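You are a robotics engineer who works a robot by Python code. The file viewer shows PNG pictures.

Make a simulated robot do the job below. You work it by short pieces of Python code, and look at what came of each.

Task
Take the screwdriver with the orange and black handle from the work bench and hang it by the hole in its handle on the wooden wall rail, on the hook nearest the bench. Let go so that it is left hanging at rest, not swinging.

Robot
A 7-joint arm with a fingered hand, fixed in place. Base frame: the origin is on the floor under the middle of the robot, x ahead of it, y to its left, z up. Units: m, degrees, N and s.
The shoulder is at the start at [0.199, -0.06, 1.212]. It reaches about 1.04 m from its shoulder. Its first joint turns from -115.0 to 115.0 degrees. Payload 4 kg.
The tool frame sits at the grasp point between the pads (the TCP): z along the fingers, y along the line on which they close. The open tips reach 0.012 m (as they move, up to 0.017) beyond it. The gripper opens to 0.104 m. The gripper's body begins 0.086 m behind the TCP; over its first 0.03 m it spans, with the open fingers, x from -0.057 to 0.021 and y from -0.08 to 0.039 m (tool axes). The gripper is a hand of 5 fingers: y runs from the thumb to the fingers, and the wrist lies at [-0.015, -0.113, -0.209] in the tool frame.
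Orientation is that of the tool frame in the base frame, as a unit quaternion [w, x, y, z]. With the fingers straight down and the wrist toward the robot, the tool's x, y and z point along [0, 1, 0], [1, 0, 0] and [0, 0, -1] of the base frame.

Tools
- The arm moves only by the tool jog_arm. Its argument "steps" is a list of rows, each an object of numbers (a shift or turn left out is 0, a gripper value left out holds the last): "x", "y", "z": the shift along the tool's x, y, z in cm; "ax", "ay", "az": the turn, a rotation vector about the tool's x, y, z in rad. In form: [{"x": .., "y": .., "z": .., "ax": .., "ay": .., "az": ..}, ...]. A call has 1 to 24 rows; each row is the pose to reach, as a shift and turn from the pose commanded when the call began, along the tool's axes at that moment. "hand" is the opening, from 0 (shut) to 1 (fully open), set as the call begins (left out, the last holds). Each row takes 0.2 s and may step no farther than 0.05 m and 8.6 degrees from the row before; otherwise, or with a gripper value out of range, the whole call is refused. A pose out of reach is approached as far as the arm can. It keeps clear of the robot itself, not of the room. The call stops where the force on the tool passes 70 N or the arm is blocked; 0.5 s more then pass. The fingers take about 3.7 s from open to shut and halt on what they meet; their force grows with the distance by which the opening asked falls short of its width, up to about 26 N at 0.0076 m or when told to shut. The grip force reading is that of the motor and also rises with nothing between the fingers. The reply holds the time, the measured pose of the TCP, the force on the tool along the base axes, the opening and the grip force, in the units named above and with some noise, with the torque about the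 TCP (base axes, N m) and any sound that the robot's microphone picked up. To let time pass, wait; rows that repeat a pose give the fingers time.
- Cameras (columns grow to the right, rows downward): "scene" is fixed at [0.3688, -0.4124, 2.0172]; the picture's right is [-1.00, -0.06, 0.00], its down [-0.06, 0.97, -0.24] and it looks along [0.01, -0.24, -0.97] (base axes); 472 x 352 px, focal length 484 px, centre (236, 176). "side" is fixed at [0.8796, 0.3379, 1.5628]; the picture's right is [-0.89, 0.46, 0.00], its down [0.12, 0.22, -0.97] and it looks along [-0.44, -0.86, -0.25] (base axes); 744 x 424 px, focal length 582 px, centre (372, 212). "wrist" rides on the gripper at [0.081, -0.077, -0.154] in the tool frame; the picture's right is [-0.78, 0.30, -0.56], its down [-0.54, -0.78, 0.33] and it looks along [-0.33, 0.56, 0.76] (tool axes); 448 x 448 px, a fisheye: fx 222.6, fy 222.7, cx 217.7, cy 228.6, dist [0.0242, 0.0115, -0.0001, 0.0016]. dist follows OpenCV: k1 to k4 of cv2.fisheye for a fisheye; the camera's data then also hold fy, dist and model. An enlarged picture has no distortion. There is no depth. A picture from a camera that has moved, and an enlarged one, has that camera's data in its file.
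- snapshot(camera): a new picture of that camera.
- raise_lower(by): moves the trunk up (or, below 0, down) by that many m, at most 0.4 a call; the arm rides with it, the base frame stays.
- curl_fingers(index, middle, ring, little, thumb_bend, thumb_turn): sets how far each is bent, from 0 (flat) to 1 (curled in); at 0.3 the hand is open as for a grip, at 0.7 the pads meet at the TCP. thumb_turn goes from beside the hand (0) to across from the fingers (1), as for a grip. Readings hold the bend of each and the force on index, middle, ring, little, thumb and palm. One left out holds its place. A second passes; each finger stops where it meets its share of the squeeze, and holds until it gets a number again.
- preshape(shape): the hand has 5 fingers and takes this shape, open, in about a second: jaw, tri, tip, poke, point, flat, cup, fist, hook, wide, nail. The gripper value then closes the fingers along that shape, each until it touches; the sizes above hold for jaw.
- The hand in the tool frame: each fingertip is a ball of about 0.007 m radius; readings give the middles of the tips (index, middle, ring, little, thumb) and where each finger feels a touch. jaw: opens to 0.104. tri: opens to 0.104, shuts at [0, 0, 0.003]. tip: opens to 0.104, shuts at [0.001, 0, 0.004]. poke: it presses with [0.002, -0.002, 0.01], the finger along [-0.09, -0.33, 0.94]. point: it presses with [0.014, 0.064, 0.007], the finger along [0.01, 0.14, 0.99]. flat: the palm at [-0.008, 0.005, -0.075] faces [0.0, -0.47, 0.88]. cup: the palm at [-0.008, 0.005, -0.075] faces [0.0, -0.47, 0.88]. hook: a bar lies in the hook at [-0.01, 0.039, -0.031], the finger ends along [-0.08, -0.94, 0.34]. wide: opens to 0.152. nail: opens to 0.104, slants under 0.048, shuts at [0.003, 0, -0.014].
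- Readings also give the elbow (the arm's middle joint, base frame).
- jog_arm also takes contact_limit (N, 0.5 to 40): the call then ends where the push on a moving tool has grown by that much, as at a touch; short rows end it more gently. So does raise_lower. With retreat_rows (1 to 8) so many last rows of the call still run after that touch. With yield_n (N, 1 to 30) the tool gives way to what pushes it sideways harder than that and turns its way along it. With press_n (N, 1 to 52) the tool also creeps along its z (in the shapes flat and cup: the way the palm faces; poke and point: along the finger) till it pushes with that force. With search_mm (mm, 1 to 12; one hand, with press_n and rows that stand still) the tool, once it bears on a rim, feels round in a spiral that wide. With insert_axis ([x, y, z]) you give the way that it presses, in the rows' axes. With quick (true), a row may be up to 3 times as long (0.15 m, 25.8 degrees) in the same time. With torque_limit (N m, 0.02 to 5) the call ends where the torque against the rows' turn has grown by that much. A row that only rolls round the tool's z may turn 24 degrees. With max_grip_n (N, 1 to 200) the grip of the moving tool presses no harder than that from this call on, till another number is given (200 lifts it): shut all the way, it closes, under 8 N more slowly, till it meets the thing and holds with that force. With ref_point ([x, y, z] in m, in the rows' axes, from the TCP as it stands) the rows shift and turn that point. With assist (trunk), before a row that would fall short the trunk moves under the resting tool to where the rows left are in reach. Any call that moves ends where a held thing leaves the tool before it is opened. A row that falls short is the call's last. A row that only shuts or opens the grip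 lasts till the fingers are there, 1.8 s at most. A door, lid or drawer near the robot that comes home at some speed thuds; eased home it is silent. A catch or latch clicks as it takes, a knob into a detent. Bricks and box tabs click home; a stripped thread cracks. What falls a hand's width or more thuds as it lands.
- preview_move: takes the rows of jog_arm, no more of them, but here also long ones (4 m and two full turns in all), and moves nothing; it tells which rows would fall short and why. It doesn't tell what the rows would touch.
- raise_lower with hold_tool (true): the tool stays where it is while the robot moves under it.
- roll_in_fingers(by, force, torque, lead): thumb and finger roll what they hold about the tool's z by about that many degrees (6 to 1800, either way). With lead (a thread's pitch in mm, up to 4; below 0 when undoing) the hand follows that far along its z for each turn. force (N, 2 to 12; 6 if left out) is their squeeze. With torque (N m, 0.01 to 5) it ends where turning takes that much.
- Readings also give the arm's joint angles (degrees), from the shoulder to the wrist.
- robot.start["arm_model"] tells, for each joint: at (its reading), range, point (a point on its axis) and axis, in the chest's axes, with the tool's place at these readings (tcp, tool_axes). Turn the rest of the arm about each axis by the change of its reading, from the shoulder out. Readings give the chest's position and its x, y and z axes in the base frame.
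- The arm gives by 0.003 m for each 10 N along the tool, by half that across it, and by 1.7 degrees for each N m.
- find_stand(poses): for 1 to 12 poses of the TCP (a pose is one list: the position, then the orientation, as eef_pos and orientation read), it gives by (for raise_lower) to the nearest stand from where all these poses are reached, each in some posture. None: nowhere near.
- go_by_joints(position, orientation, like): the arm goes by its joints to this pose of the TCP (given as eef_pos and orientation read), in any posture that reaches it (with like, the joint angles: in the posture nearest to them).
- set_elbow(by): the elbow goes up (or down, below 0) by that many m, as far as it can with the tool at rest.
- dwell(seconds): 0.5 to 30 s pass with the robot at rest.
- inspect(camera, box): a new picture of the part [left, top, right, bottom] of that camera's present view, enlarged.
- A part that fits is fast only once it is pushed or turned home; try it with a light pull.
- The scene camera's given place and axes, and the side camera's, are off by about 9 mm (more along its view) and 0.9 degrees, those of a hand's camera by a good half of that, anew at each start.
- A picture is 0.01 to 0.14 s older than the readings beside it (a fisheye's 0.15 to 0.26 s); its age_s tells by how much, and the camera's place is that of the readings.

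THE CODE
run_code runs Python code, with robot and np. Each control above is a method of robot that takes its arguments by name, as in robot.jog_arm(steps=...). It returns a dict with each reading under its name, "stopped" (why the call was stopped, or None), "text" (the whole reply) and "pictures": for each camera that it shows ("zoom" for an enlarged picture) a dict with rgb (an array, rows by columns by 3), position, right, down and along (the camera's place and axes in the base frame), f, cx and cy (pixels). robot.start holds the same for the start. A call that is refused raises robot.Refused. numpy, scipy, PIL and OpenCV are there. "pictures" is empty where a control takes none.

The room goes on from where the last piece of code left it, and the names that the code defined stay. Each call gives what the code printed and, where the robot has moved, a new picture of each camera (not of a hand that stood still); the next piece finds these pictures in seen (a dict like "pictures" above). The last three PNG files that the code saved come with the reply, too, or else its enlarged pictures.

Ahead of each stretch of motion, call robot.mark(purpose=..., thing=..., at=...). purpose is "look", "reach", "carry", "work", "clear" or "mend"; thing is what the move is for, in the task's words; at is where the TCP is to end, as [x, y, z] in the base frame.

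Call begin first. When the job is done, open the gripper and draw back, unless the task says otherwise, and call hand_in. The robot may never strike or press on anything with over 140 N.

Request:
begin()

```text
The code runs in /workdir/runs/start0.
clock: 0.0
eef_pos: [0.2008, -0.4182, 1.4834]
orientation: [0.0, 0.707, 0.707, 0.001]
contact_force: [0.4, 0.5, 0.8]
ft_torque: [0.0, -0.02, 0.01]
width: 0.1037
grasp_force: 0.0
shape: jaw
bend: [0.3, 0.3, 0.3, 0.3, 0.3, 0.97]
finger forces: [0.1, 0.1, 0.1, 0.0, 0.0, 0.0]
fingertips: [[0.0061, 0.0583, 0.0031], [-0.0106, 0.0589, 0.0037], [-0.0276, 0.0582, -0.0001], [-0.0425, 0.0568, -0.0192], [0.0004, -0.0593, 0.0018]]
joint angles: [62.6, -4.5, -40.7, 91.0, 33.6, 100.0, -99.2]
elbow: [0.1752, -0.0687, 1.6351]
trunk travel left (down, up): [-0.747, 0.163]
chest position: [0.2006, -0.0012, 1.2106]
chest axes: [[1.0, 0.0, -0.0004], [0.0, 1.0, 0.0006], [0.0004, -0.0006, 1.0]]
at 0 s; pictures: scene, wrist, side
```

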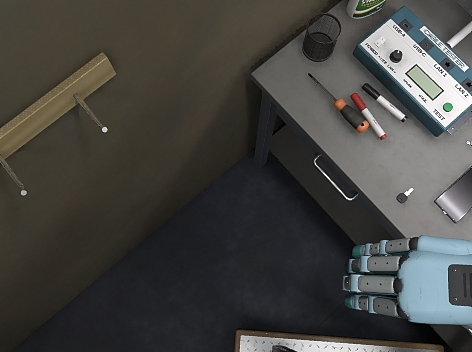

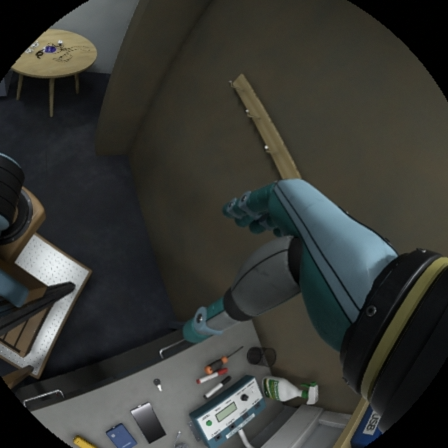

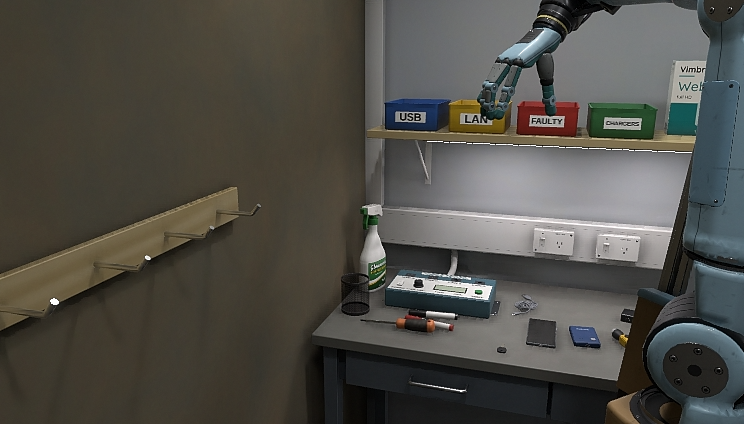

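```python
import numpy as np, cv2, json
from PIL import Image
print(robot.start.keys())
print(robot.start['arm_model'])
for k,p in robot.start['pictures'].items():
    print(k,{a:b for a,b in p.items() if a!='rgb'})
z1=robot.inspect(camera='scene',box=[295,60,395,150])
z2=robot.inspect(camera='side',box=[350,290,470,350])
z3=robot.inspect(camera='side',box=[180,170,290,250])
for z in (z1,z2,z3):
    p=z['pictures']['zoom'];print(p['rgb'].shape,{a:b for a,b in p.items() if a!='rgb'})
```

```text
dict_keys(['stopped', 'text', 'clock', 'eef_pos', 'orientation', 'contact_force', 'ft_torque', 'width', 'grasp_force', 'shape', 'bend', 'finger forces', 'fingertips', 'joint angles', 'elbow', 'trunk travel left (down, up)', 'chest position', 'chest axes', 'pictures', 'arm_model'])
{'at': [62.65, -4.53, -40.66, 90.95, 33.56, 100.01, -99.22], 'range': [[-112.0, 112.0], [-18.0, 155.0], [-147.0, 147.0], [2.0, 147.0], [-164.0, 164.0], [-115.0, 115.0], [-172.0, 172.0]], 'point': [[-0.0004, -0.0593, -0.0995], [-0.0004, -0.0593, 0.0005], [-0.0051, -0.0503, 0.1273], [-0.0252, -0.0682, 0.4255], [-0.0546, -0.183, 0.4708], [-0.1135, -0.4315, 0.482], [-0.0714, -0.4315, 0.4261]], 'axis': [[0.0004, -0.0006, -1.0], [0.8882, 0.4595, 0.0], [-0.0366, 0.0707, 0.9968], [0.9722, -0.2283, 0.0519], [-0.2306, -0.9721, 0.0438], [0.7878, -0.16, 0.5948], [0.6026, -0.0001, -0.798]], 'slides': [False, False, False, False, False, False, False], 'tcp': [0.0001, -0.4165, 0.2729], 'tool_axes': [[-0.0001, 1.0, -0.0002], [1.0, 0.0001, 0.001], [0.001, -0.0002, -1.0]]}
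scene {'position': array([ 0.3688, -0.4124,  2.0172]), 'right': array([-0.998 , -0.0629,  0.    ]), 'down': array([-0.0611,  0.9697, -0.2366]), 'along': array([ 0.0149, -0.2361, -0.9716]), 'f': 483.6, 'cx': 236.0, 'cy': 176.0, 'age_s': 0.115}
wrist {'position': array([ 0.1241, -0.3363,  1.638 ]), 'right': array([ 0.2946, -0.777 ,  0.5564]), 'down': array([-0.7772, -0.5335, -0.3336]), 'along': array([ 0.556 , -0.3342, -0.761 ]), 'f': 222.6, 'cx': 217.7, 'cy': 228.6, 'fy': 222.7, 'dist': array([ 0.0242,  0.0115, -0.0001,  0.0016]), 'model': 'fisheye', 'age_s': 0.248}
side {'position': array([0.8796, 0.3379, 1.5628]), 'right': array([-0.8887,  0.4586,  0.    ]), 'down': array([ 0.1152,  0.2232, -0.9679]), 'along': array([-0.4439, -0.8602, -0.2512]), 'f': 582.5, 'cx': 372.0, 'cy': 212.0, 'age_s': 0.121}
(352, 472, 3) {'position': array([ 0.3688, -0.4124,  2.0172]), 'right': array([-0.998 , -0.0629,  0.    ]), 'down': array([-0.0611,  0.9697, -0.2366]), 'along': array([ 0.0149, -0.2361, -0.9716]), 'f': 1891.2, 'cx': -190.3, 'cy': 453.7, 'age_s': 0.115}
(424, 744, 3) {'position': array([0.8796, 0.3379, 1.5628]), 'right': array([-0.8887,  0.4586,  0.    ]), 'down': array([ 0.1152,  0.2232, -0.9679]), 'along': array([-0.4439, -0.8602, -0.2512]), 'f': 3611.3, 'cx': 136.4, 'cy': -457.6, 'age_s': 0.121}
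(424, 744, 3) {'position': array([0.8796, 0.3379, 1.5628]), 'right': array([-0.8887,  0.4586,  0.    ]), 'down': array([ 0.1152,  0.2232, -0.9679]), 'along': array([-0.4439, -0.8602, -0.2512]), 'f': 3087.1, 'cx': 1098.1, 'cy': 222.6, 'age_s': 0.121}
at 0 s; pictures: 002_zoom.png, 003_zoom.png, 004_zoom.png
```

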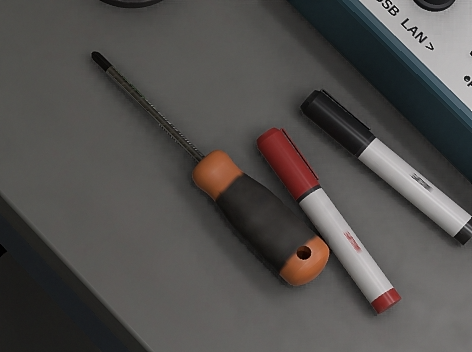

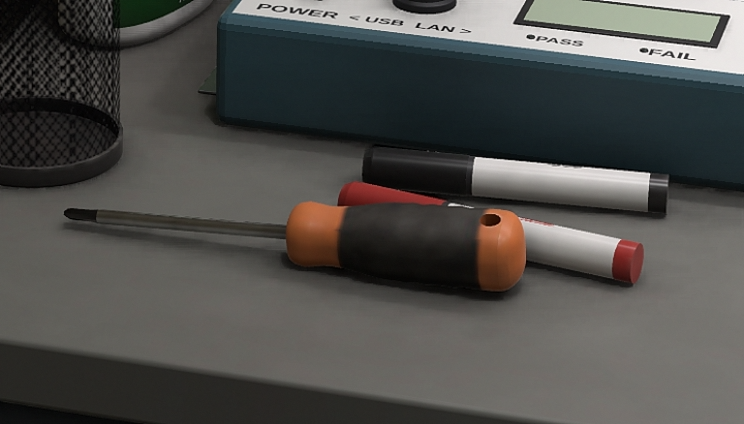

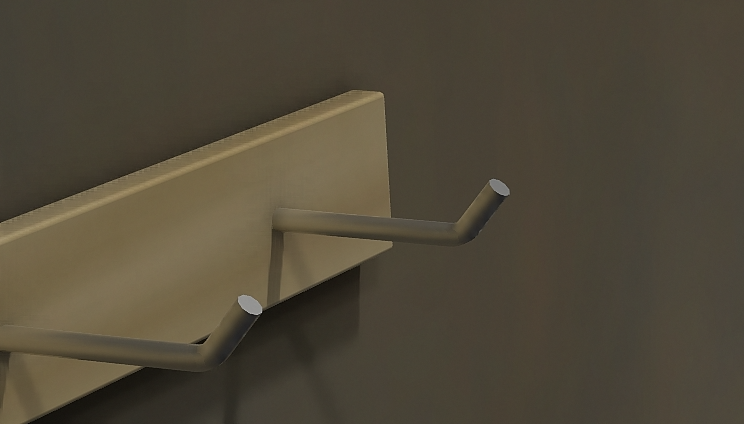

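```python
import os,pickle
PICS={}
def zoom(cam,box,name=None,scale=2):
    z=robot.inspect(camera=cam,box=box)
    p=z['pictures']['zoom']
    if name:
        PICS[name]=p
        im=Image.fromarray(p['rgb'])
        im=im.resize((im.width*scale,im.height*scale),Image.BICUBIC)
        im.save(name+'.png')
    return p
PICS['z1']=z1['pictures']['zoom'];PICS['z2']=z2['pictures']['zoom'];PICS['z3']=z3['pictures']['zoom']
for n,c,b in [('a1','scene',[55,80,134,139]),('a2','scene',[0,140,79,199]),('a3','scene',[322,85,401,144])]:
    p=zoom(c,b,n);print(n,p['f'],p['cx'],p['cy'])
```

```text
a1 2884.9 1080.2 572.7
a2 2884.9 1408.0 214.8
a3 2884.9 -512.7 542.9
at 0 s; pictures: a1.png, a2.png, a3.png
```

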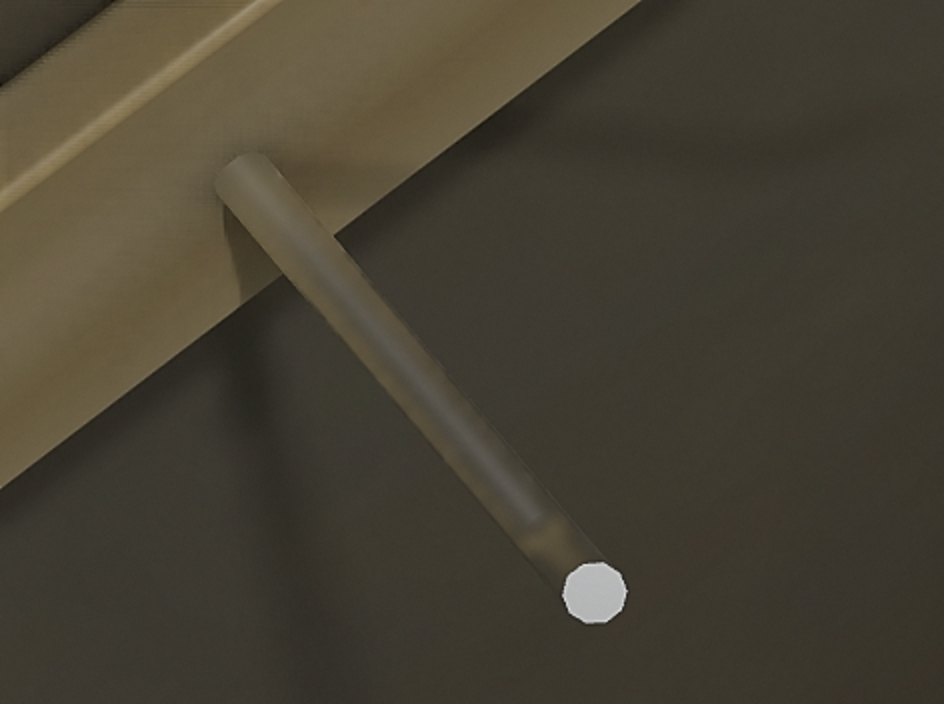

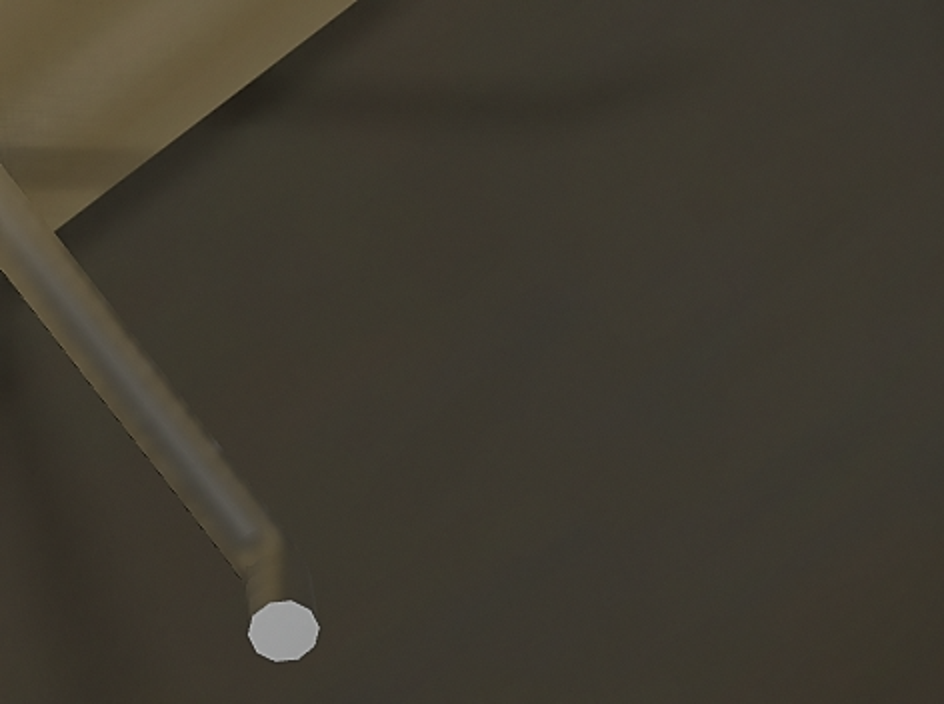

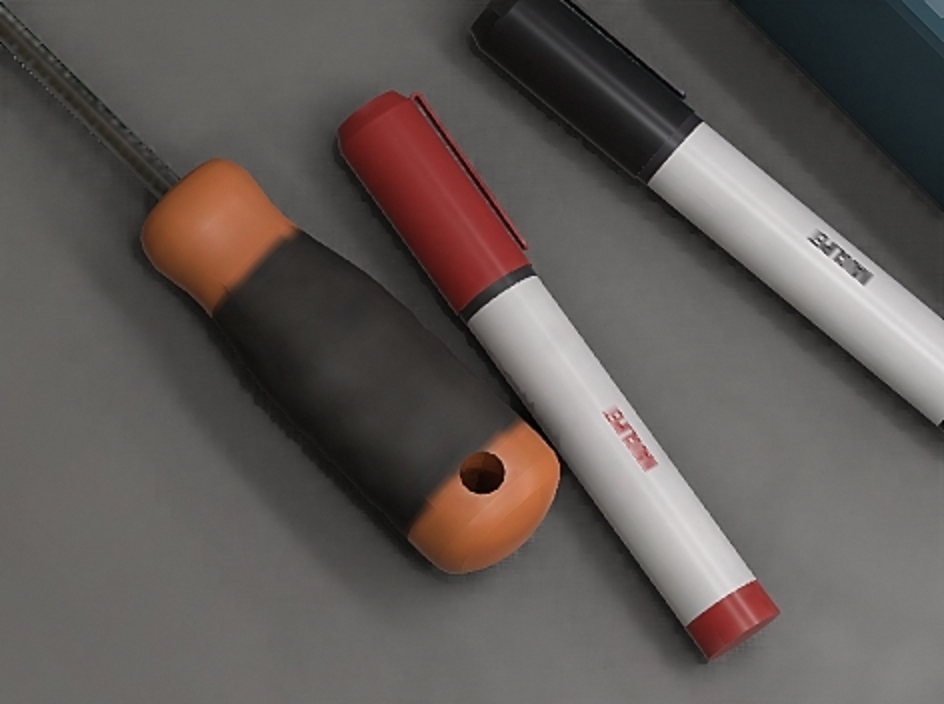

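```python
def ray(p,u,v):
    if p.get('model')=='fisheye':
        K=np.array([[p['f'],0,p['cx']],[0,p['fy'],p['cy']],[0,0,1]])
        xy=cv2.fisheye.undistortPoints(np.array([[[u,v]]],float),K,np.array(p['dist'],float))[0,0]
        x,y=xy
    else:
        x=(u-p['cx'])/p['f'];y=(v-p['cy'])/p['f']
    d=np.array(p['along'])+x*np.array(p['right'])+y*np.array(p['down'])
    return np.array(p['position']),d/np.linalg.norm(d)
def tri(rays):
    A=np.zeros((3,3));b=np.zeros(3)
    for o,d in rays:
        M=np.eye(3)-np.outer(d,d);A+=M;b+=M@o
    X=np.linalg.solve(A,b)
    res=[np.linalg.norm(np.cross(X-o,d)) for o,d in rays]
    return X,res
def proj(p,X):
    v=np.array(X)-p['position'];x,y,z=v@p['right'],v@p['down'],v@p['along']
    if p.get('model')=='fisheye':
        r=np.hypot(x,y);th=np.arctan2(r,z);k=p['dist']
        td=th*(1+k[0]*th**2+k[1]*th**4+k[2]*th**6+k[3]*th**8)
        return np.stack([p['cx']+p['f']*td*x/r,p['cy']+p['fy']*td*y/r],-1)
    return np.stack([p['cx']+p['f']*x/z,p['cy']+p['f']*y/z],-1)
np.set_printoptions(precision=4,suppress=True,linewidth=160)
P=PICS
pts={'tip1':[(P['a1'],595/2,593/2),(P['z3'],499,187)],
'root1':[(P['a1'],243/2,178/2),(P['z3'],277,219)],
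'bend1':[(P['a1'],548/2,540/2),(P['z3'],460,234)],
'tip2':[(P['a2'],283/2,631/2),(P['z3'],250,305)],
'bend2':[(P['a2'],270/2,560/2),(P['z3'],208,358)],
'hole':[(P['a3'],482/2,472/2),(P['z2'],490,219)],
'sdtip':[(P['z1'],94,53),(P['z2'],64,213)],
'redend':[(P['a3'],743/2,636/2),(P['z2'],637,262)],
}
for k,v in pts.items():
    X,r=tri([ray(*a) for a in v]);print(k,X,np.array(r),[round(float((X-a[0]['position'])@a[0]['along']),3) for a in v])
```

```text
tip1 [ 0.5915 -0.6471  1.3116] [0.0061 0.0061] [0.744, 1.038]
root1 [ 0.6525 -0.709   1.293 ] [0.0064 0.0064] [0.778, 1.069]
bend1 [ 0.6032 -0.6594  1.294 ] [0.0052 0.0052] [0.764, 1.048]
tip2 [ 0.6988 -0.54    1.312 ] [0.0052 0.0052] [0.72, 0.898]
bend2 [ 0.7098 -0.5522  1.2942] [0.0049 0.0049] [0.741, 0.908]
hole [ 0.0951 -0.8362  0.9034] [0.0095 0.0095] [1.178, 1.524]
sdtip [ 0.2258 -0.9771  0.8746] [0.01 0.01] [1.241, 1.594]
redend [ 0.0357 -0.8122  0.8811] [0.0096 0.0096] [1.193, 1.535]
at 0 s; pictures: none, as the robot has not moved
```

```python
for n,c,b in [('b1','side',[400,310,450,338]),('b2','side',[212,195,268,227]),('b3','scene',[348,115,378,137])]:
    p=zoom(c,b,n,scale=2 if c=='scene' else 1);print(n,p['f'],p['cx'],p['cy'])
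```

```text
b1 8667.1 -416.6 -1454.6
b2 7717.7 2121.0 225.2
b3 7607.9 -1762.1 962.7
at 0 s; pictures: b1.png, b2.png, b3.png
```

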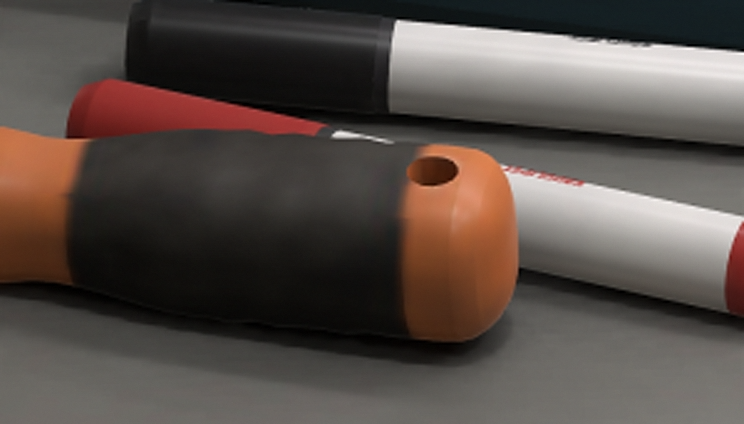

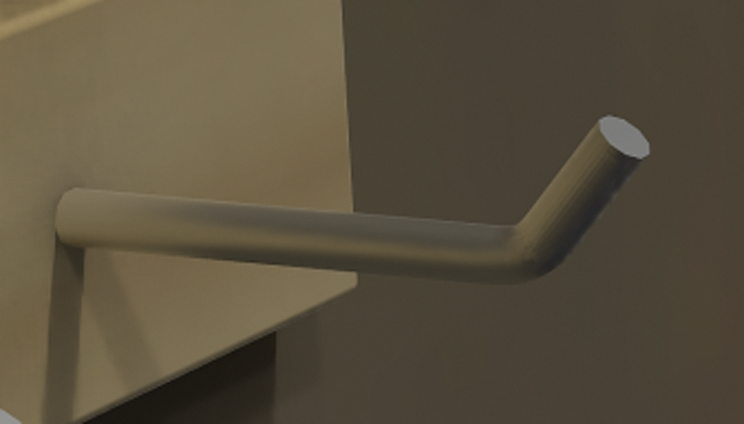

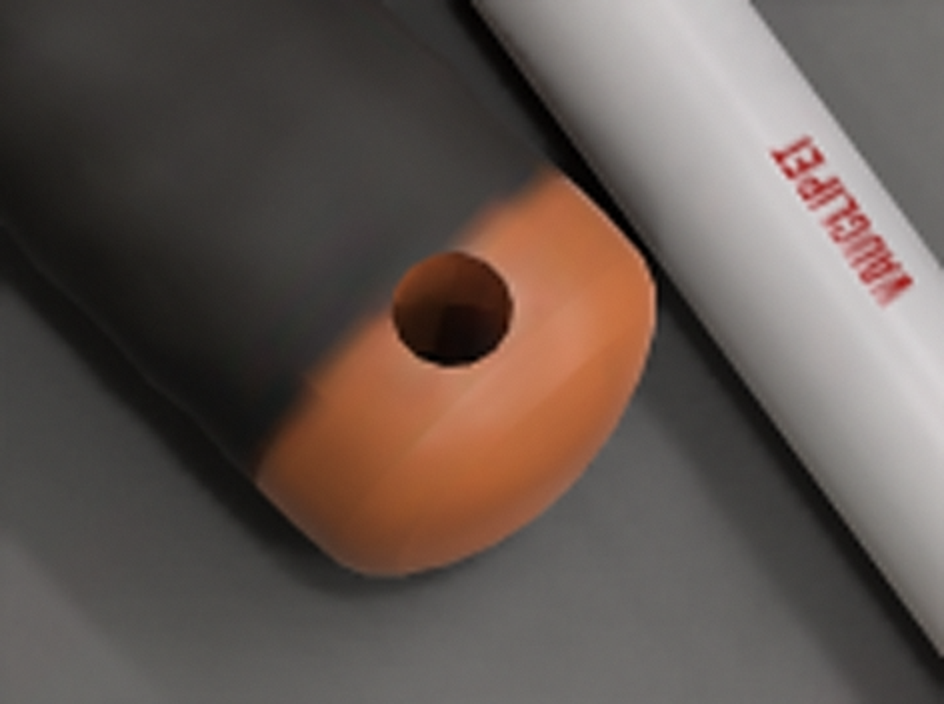

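```python
for n,c,b in [('c1','side',[480,270,660,373]),('c2','side',[440,20,620,123]),('c3','scene',[330,220,472,326])]:
    p=zoom(c,b,n,scale=2);print(n,p['f'],p['cx'],p['cy'])
```

```text
c1 2397.7 -443.1 -238.8
c2 2397.7 -278.4 790.4
c3 1605.8 -311.7 -146.1
at 0 s; pictures: c1.png, c2.png, c3.png
```

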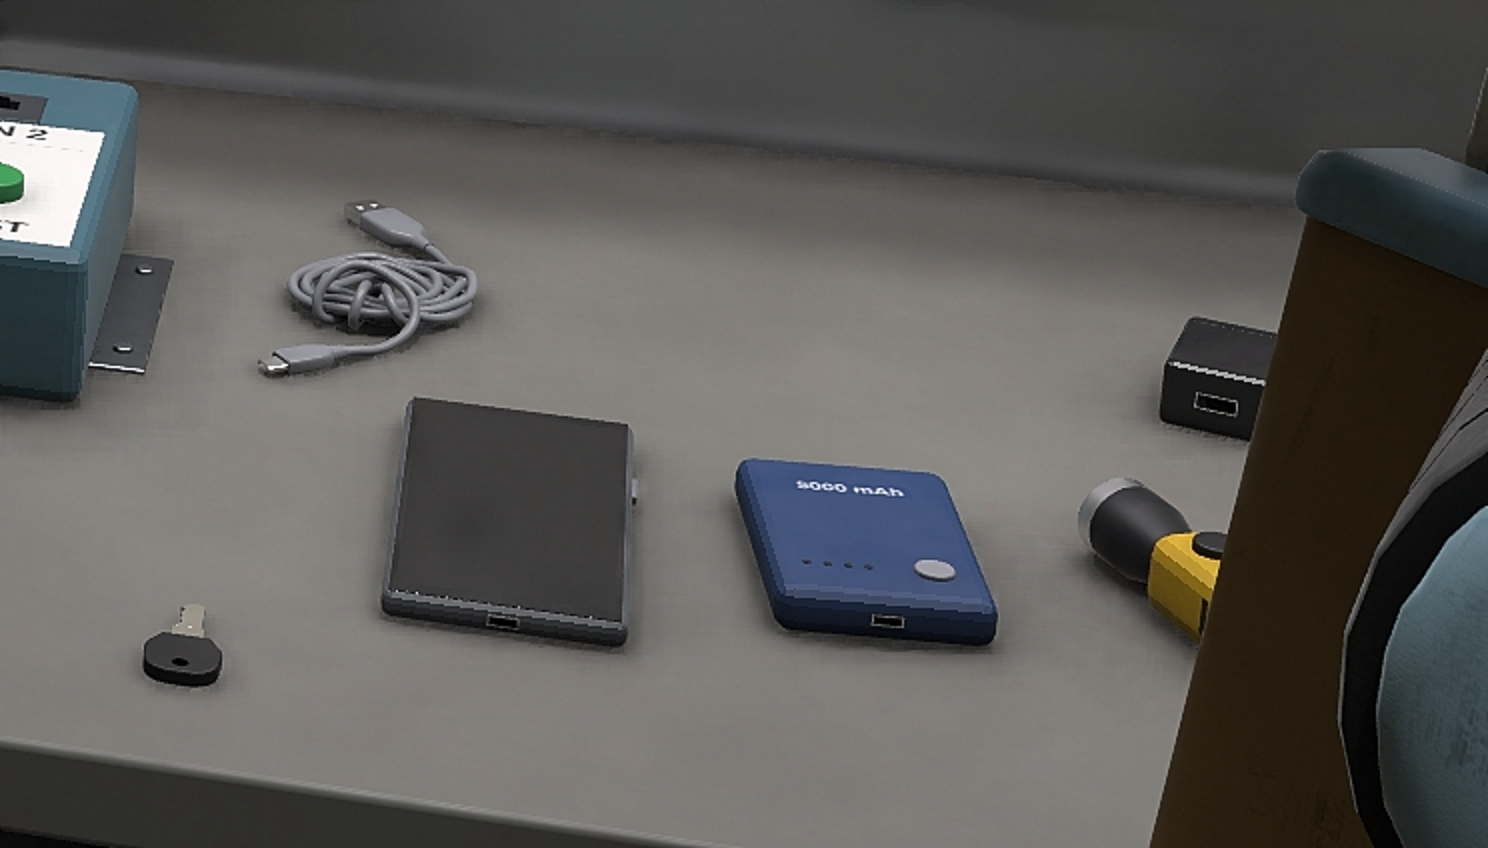

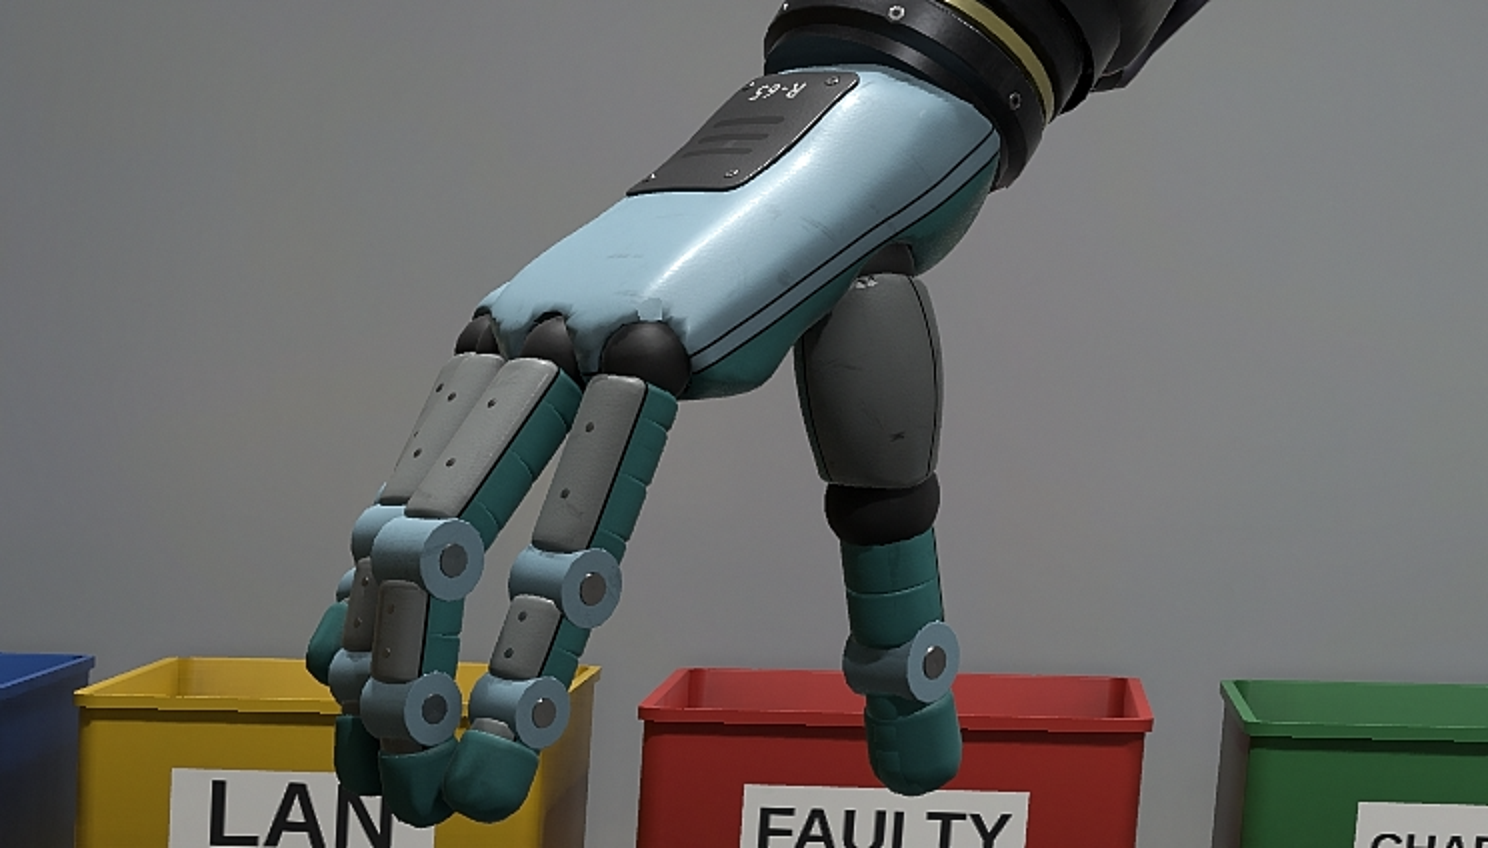

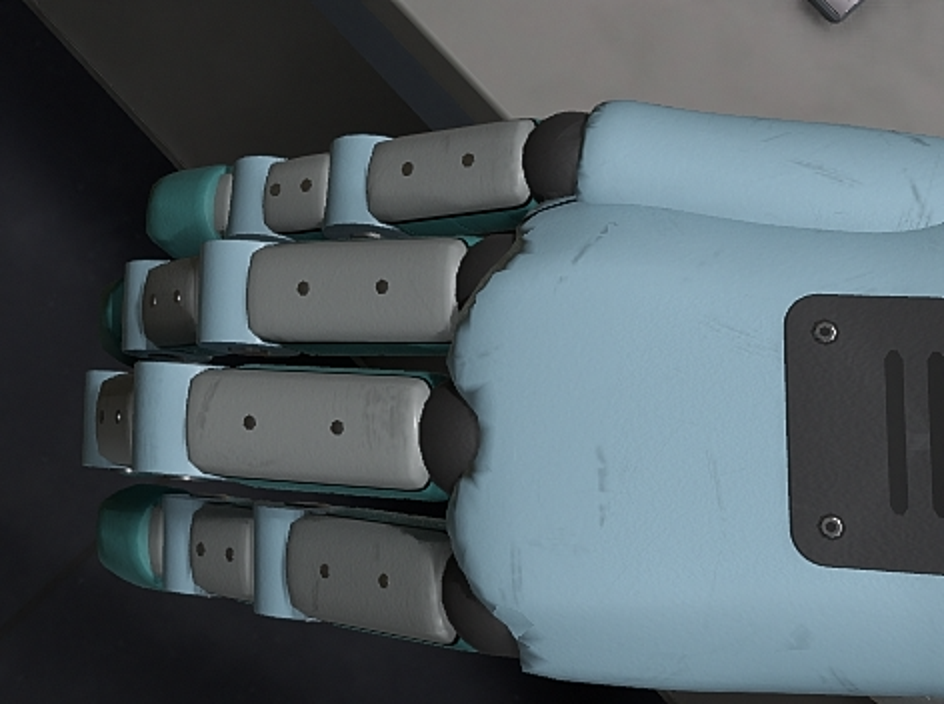

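```python
for n,c,b in [('d1','wrist',[185,335,260,410]),('d2','wrist',[220,70,310,160]),('d3','wrist',[100,368,180,448])]:
    p=zoom(c,b,n,scale=2);print(n,{a:b for a,b in p.items() if a!='rgb'})
```

```text
d1 {'position': array([ 0.1241, -0.3363,  1.638 ]), 'right': array([ 0.2946, -0.777 ,  0.5564]), 'down': array([-0.7772, -0.5335, -0.3336]), 'along': array([ 0.556 , -0.3342, -0.761 ]), 'f': 850.0, 'cx': 200.0, 'cy': -437.2, 'age_s': 0.248}
d2 {'position': array([ 0.1241, -0.3363,  1.638 ]), 'right': array([ 0.2946, -0.777 ,  0.5564]), 'down': array([-0.7772, -0.5335, -0.3336]), 'along': array([ 0.556 , -0.3342, -0.761 ]), 'f': 764.8, 'cx': 18.8, 'cy': 690.4, 'age_s': 0.248}
d3 {'position': array([ 0.1241, -0.3363,  1.638 ]), 'right': array([ 0.2946, -0.777 ,  0.5564]), 'down': array([-0.7772, -0.5335, -0.3336]), 'along': array([ 0.556 , -0.3342, -0.761 ]), 'f': 504.4, 'cx': 490.6, 'cy': -363.4, 'age_s': 0.248}
at 0 s; pictures: d1.png, d2.png, d3.png
```

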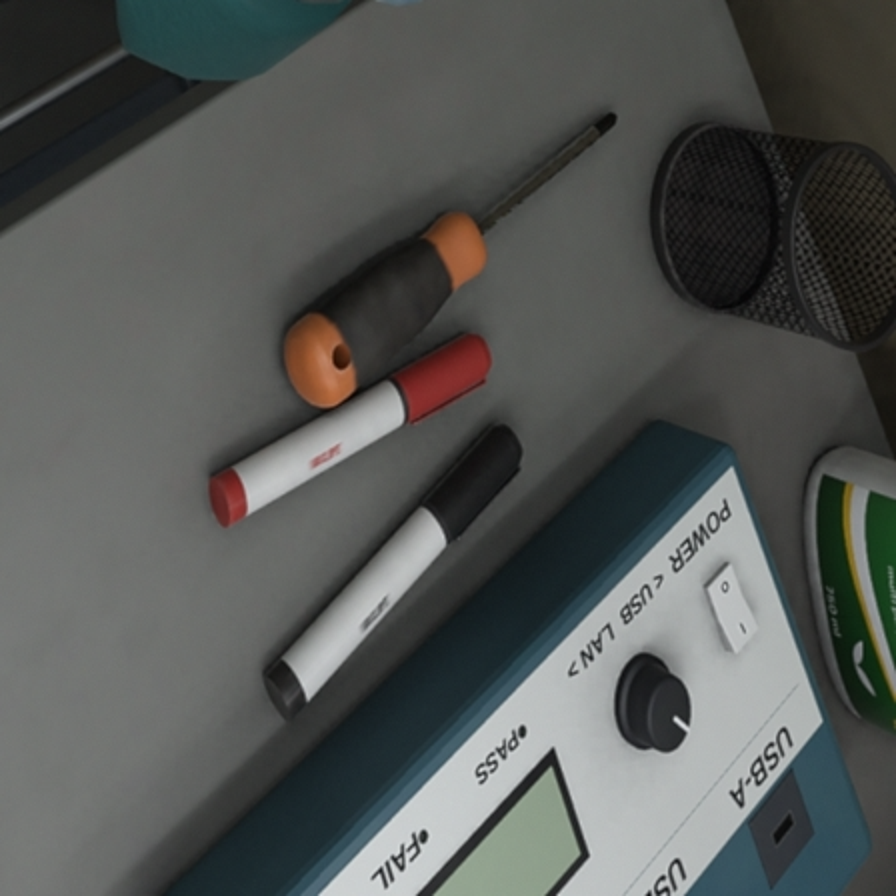

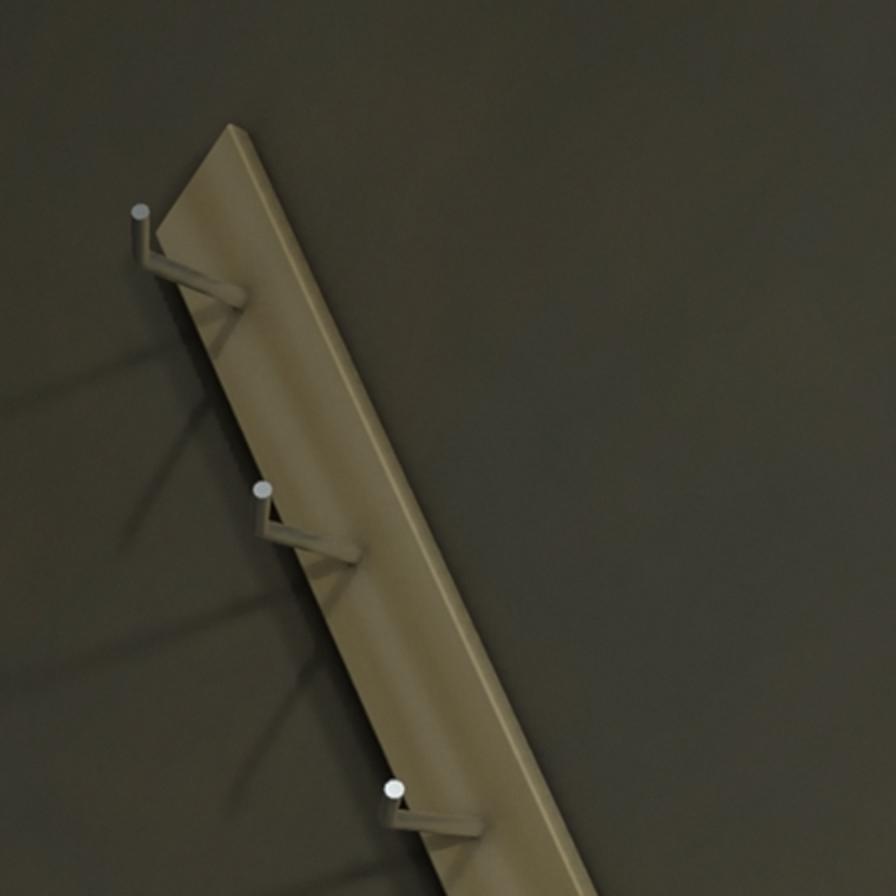

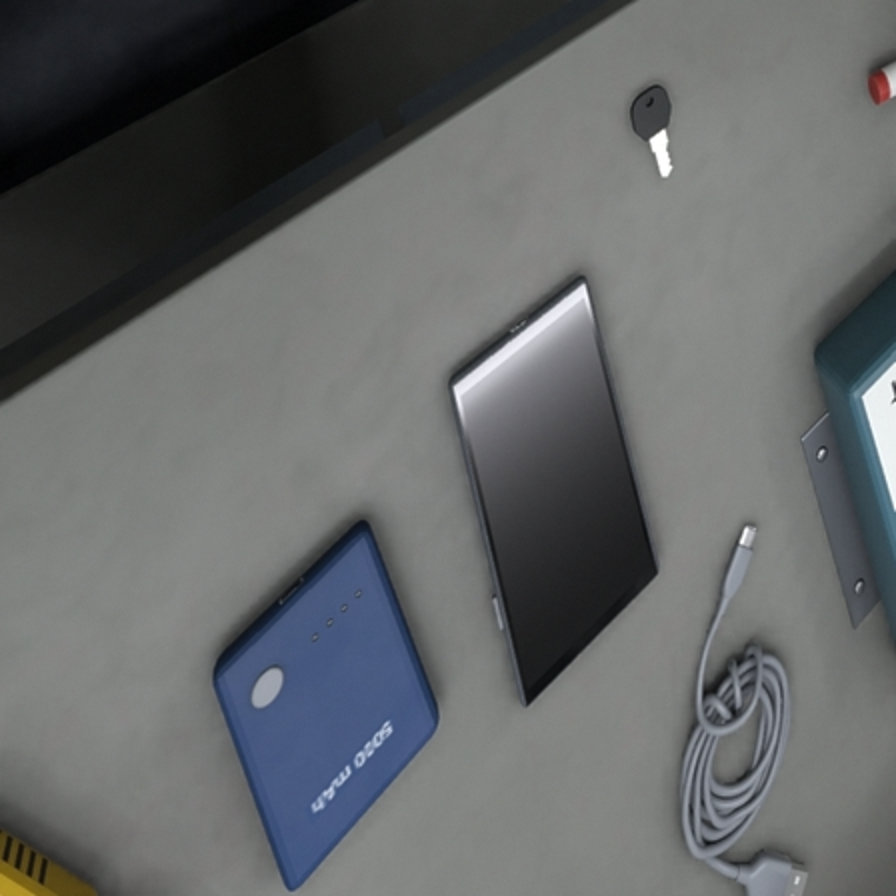

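```python
for n,c,b in [('e1','scene',[385,45,472,125]),('e2','side',[380,255,504,326]),('e3','scene',[385,163,472,228])]:
    p=zoom(c,b,n,scale=2);print(n,p['f'],p['cx'],p['cy'])
```

```text
e1 2127.6 -566.4 576.4
e2 3478.4 -46.0 -256.8
e3 2618.6 -806.0 70.4
at 0 s; pictures: e1.png, e2.png, e3.png
```

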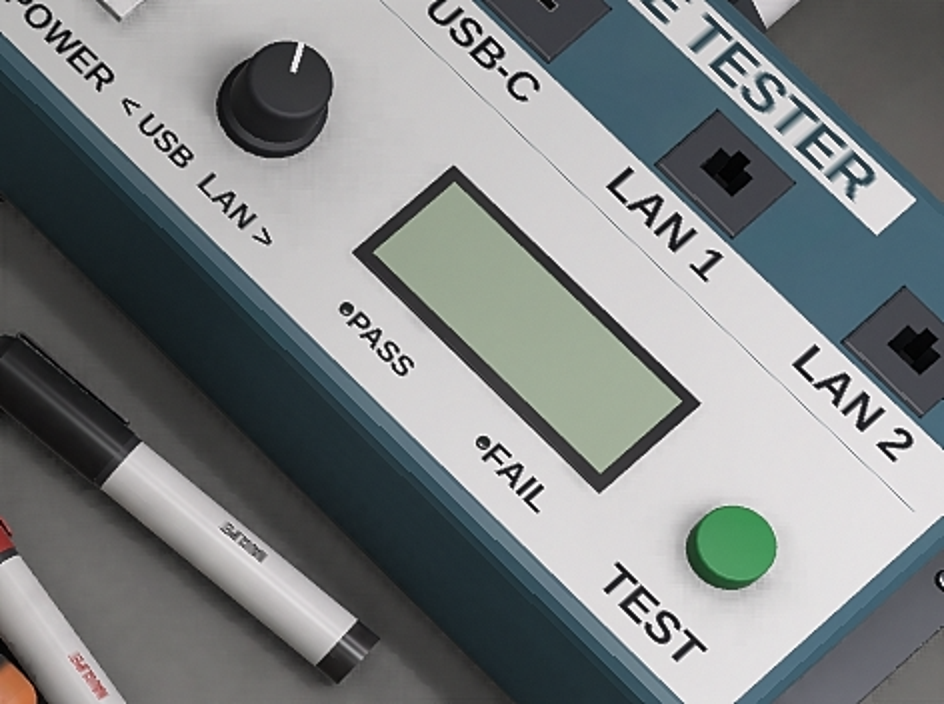

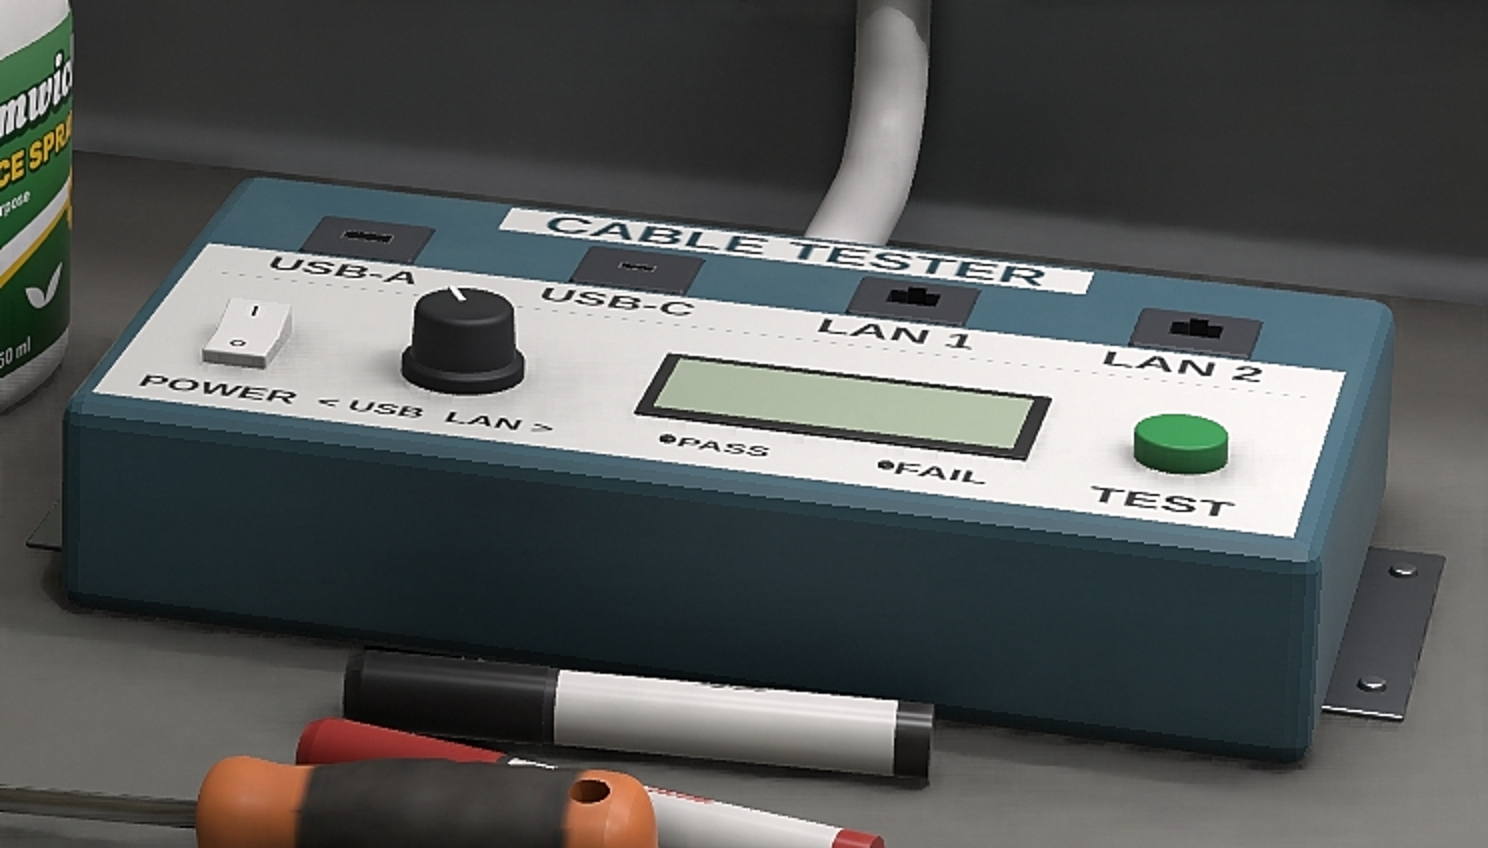

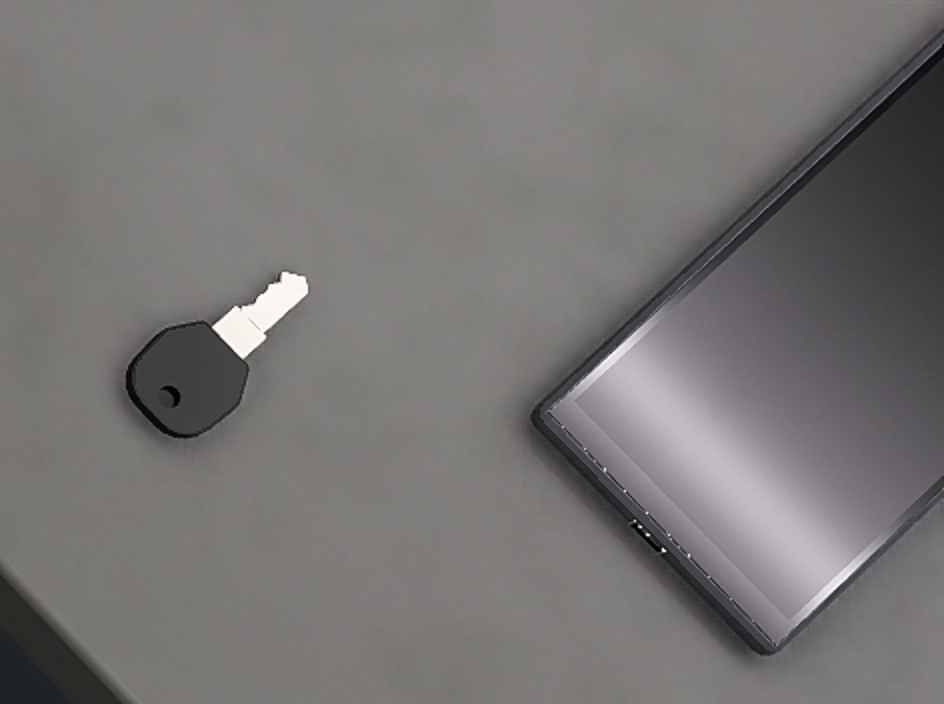

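```python
for n,c,b in [('f1','side',[0,230,175,330]),('f2','scene',[60,45,139,104]),('f3','wrist',[175,175,345,345])]:
    p=zoom(c,b,n,scale=2);print(n,p['f'],p['cx'],p['cy'])
```

```text
f1 2469.7 1577.3 -76.3
f2 2884.9 1050.4 781.6
f3 489.1 103.7 133.4
at 0 s; pictures: f1.png, f2.png, f3.png
```

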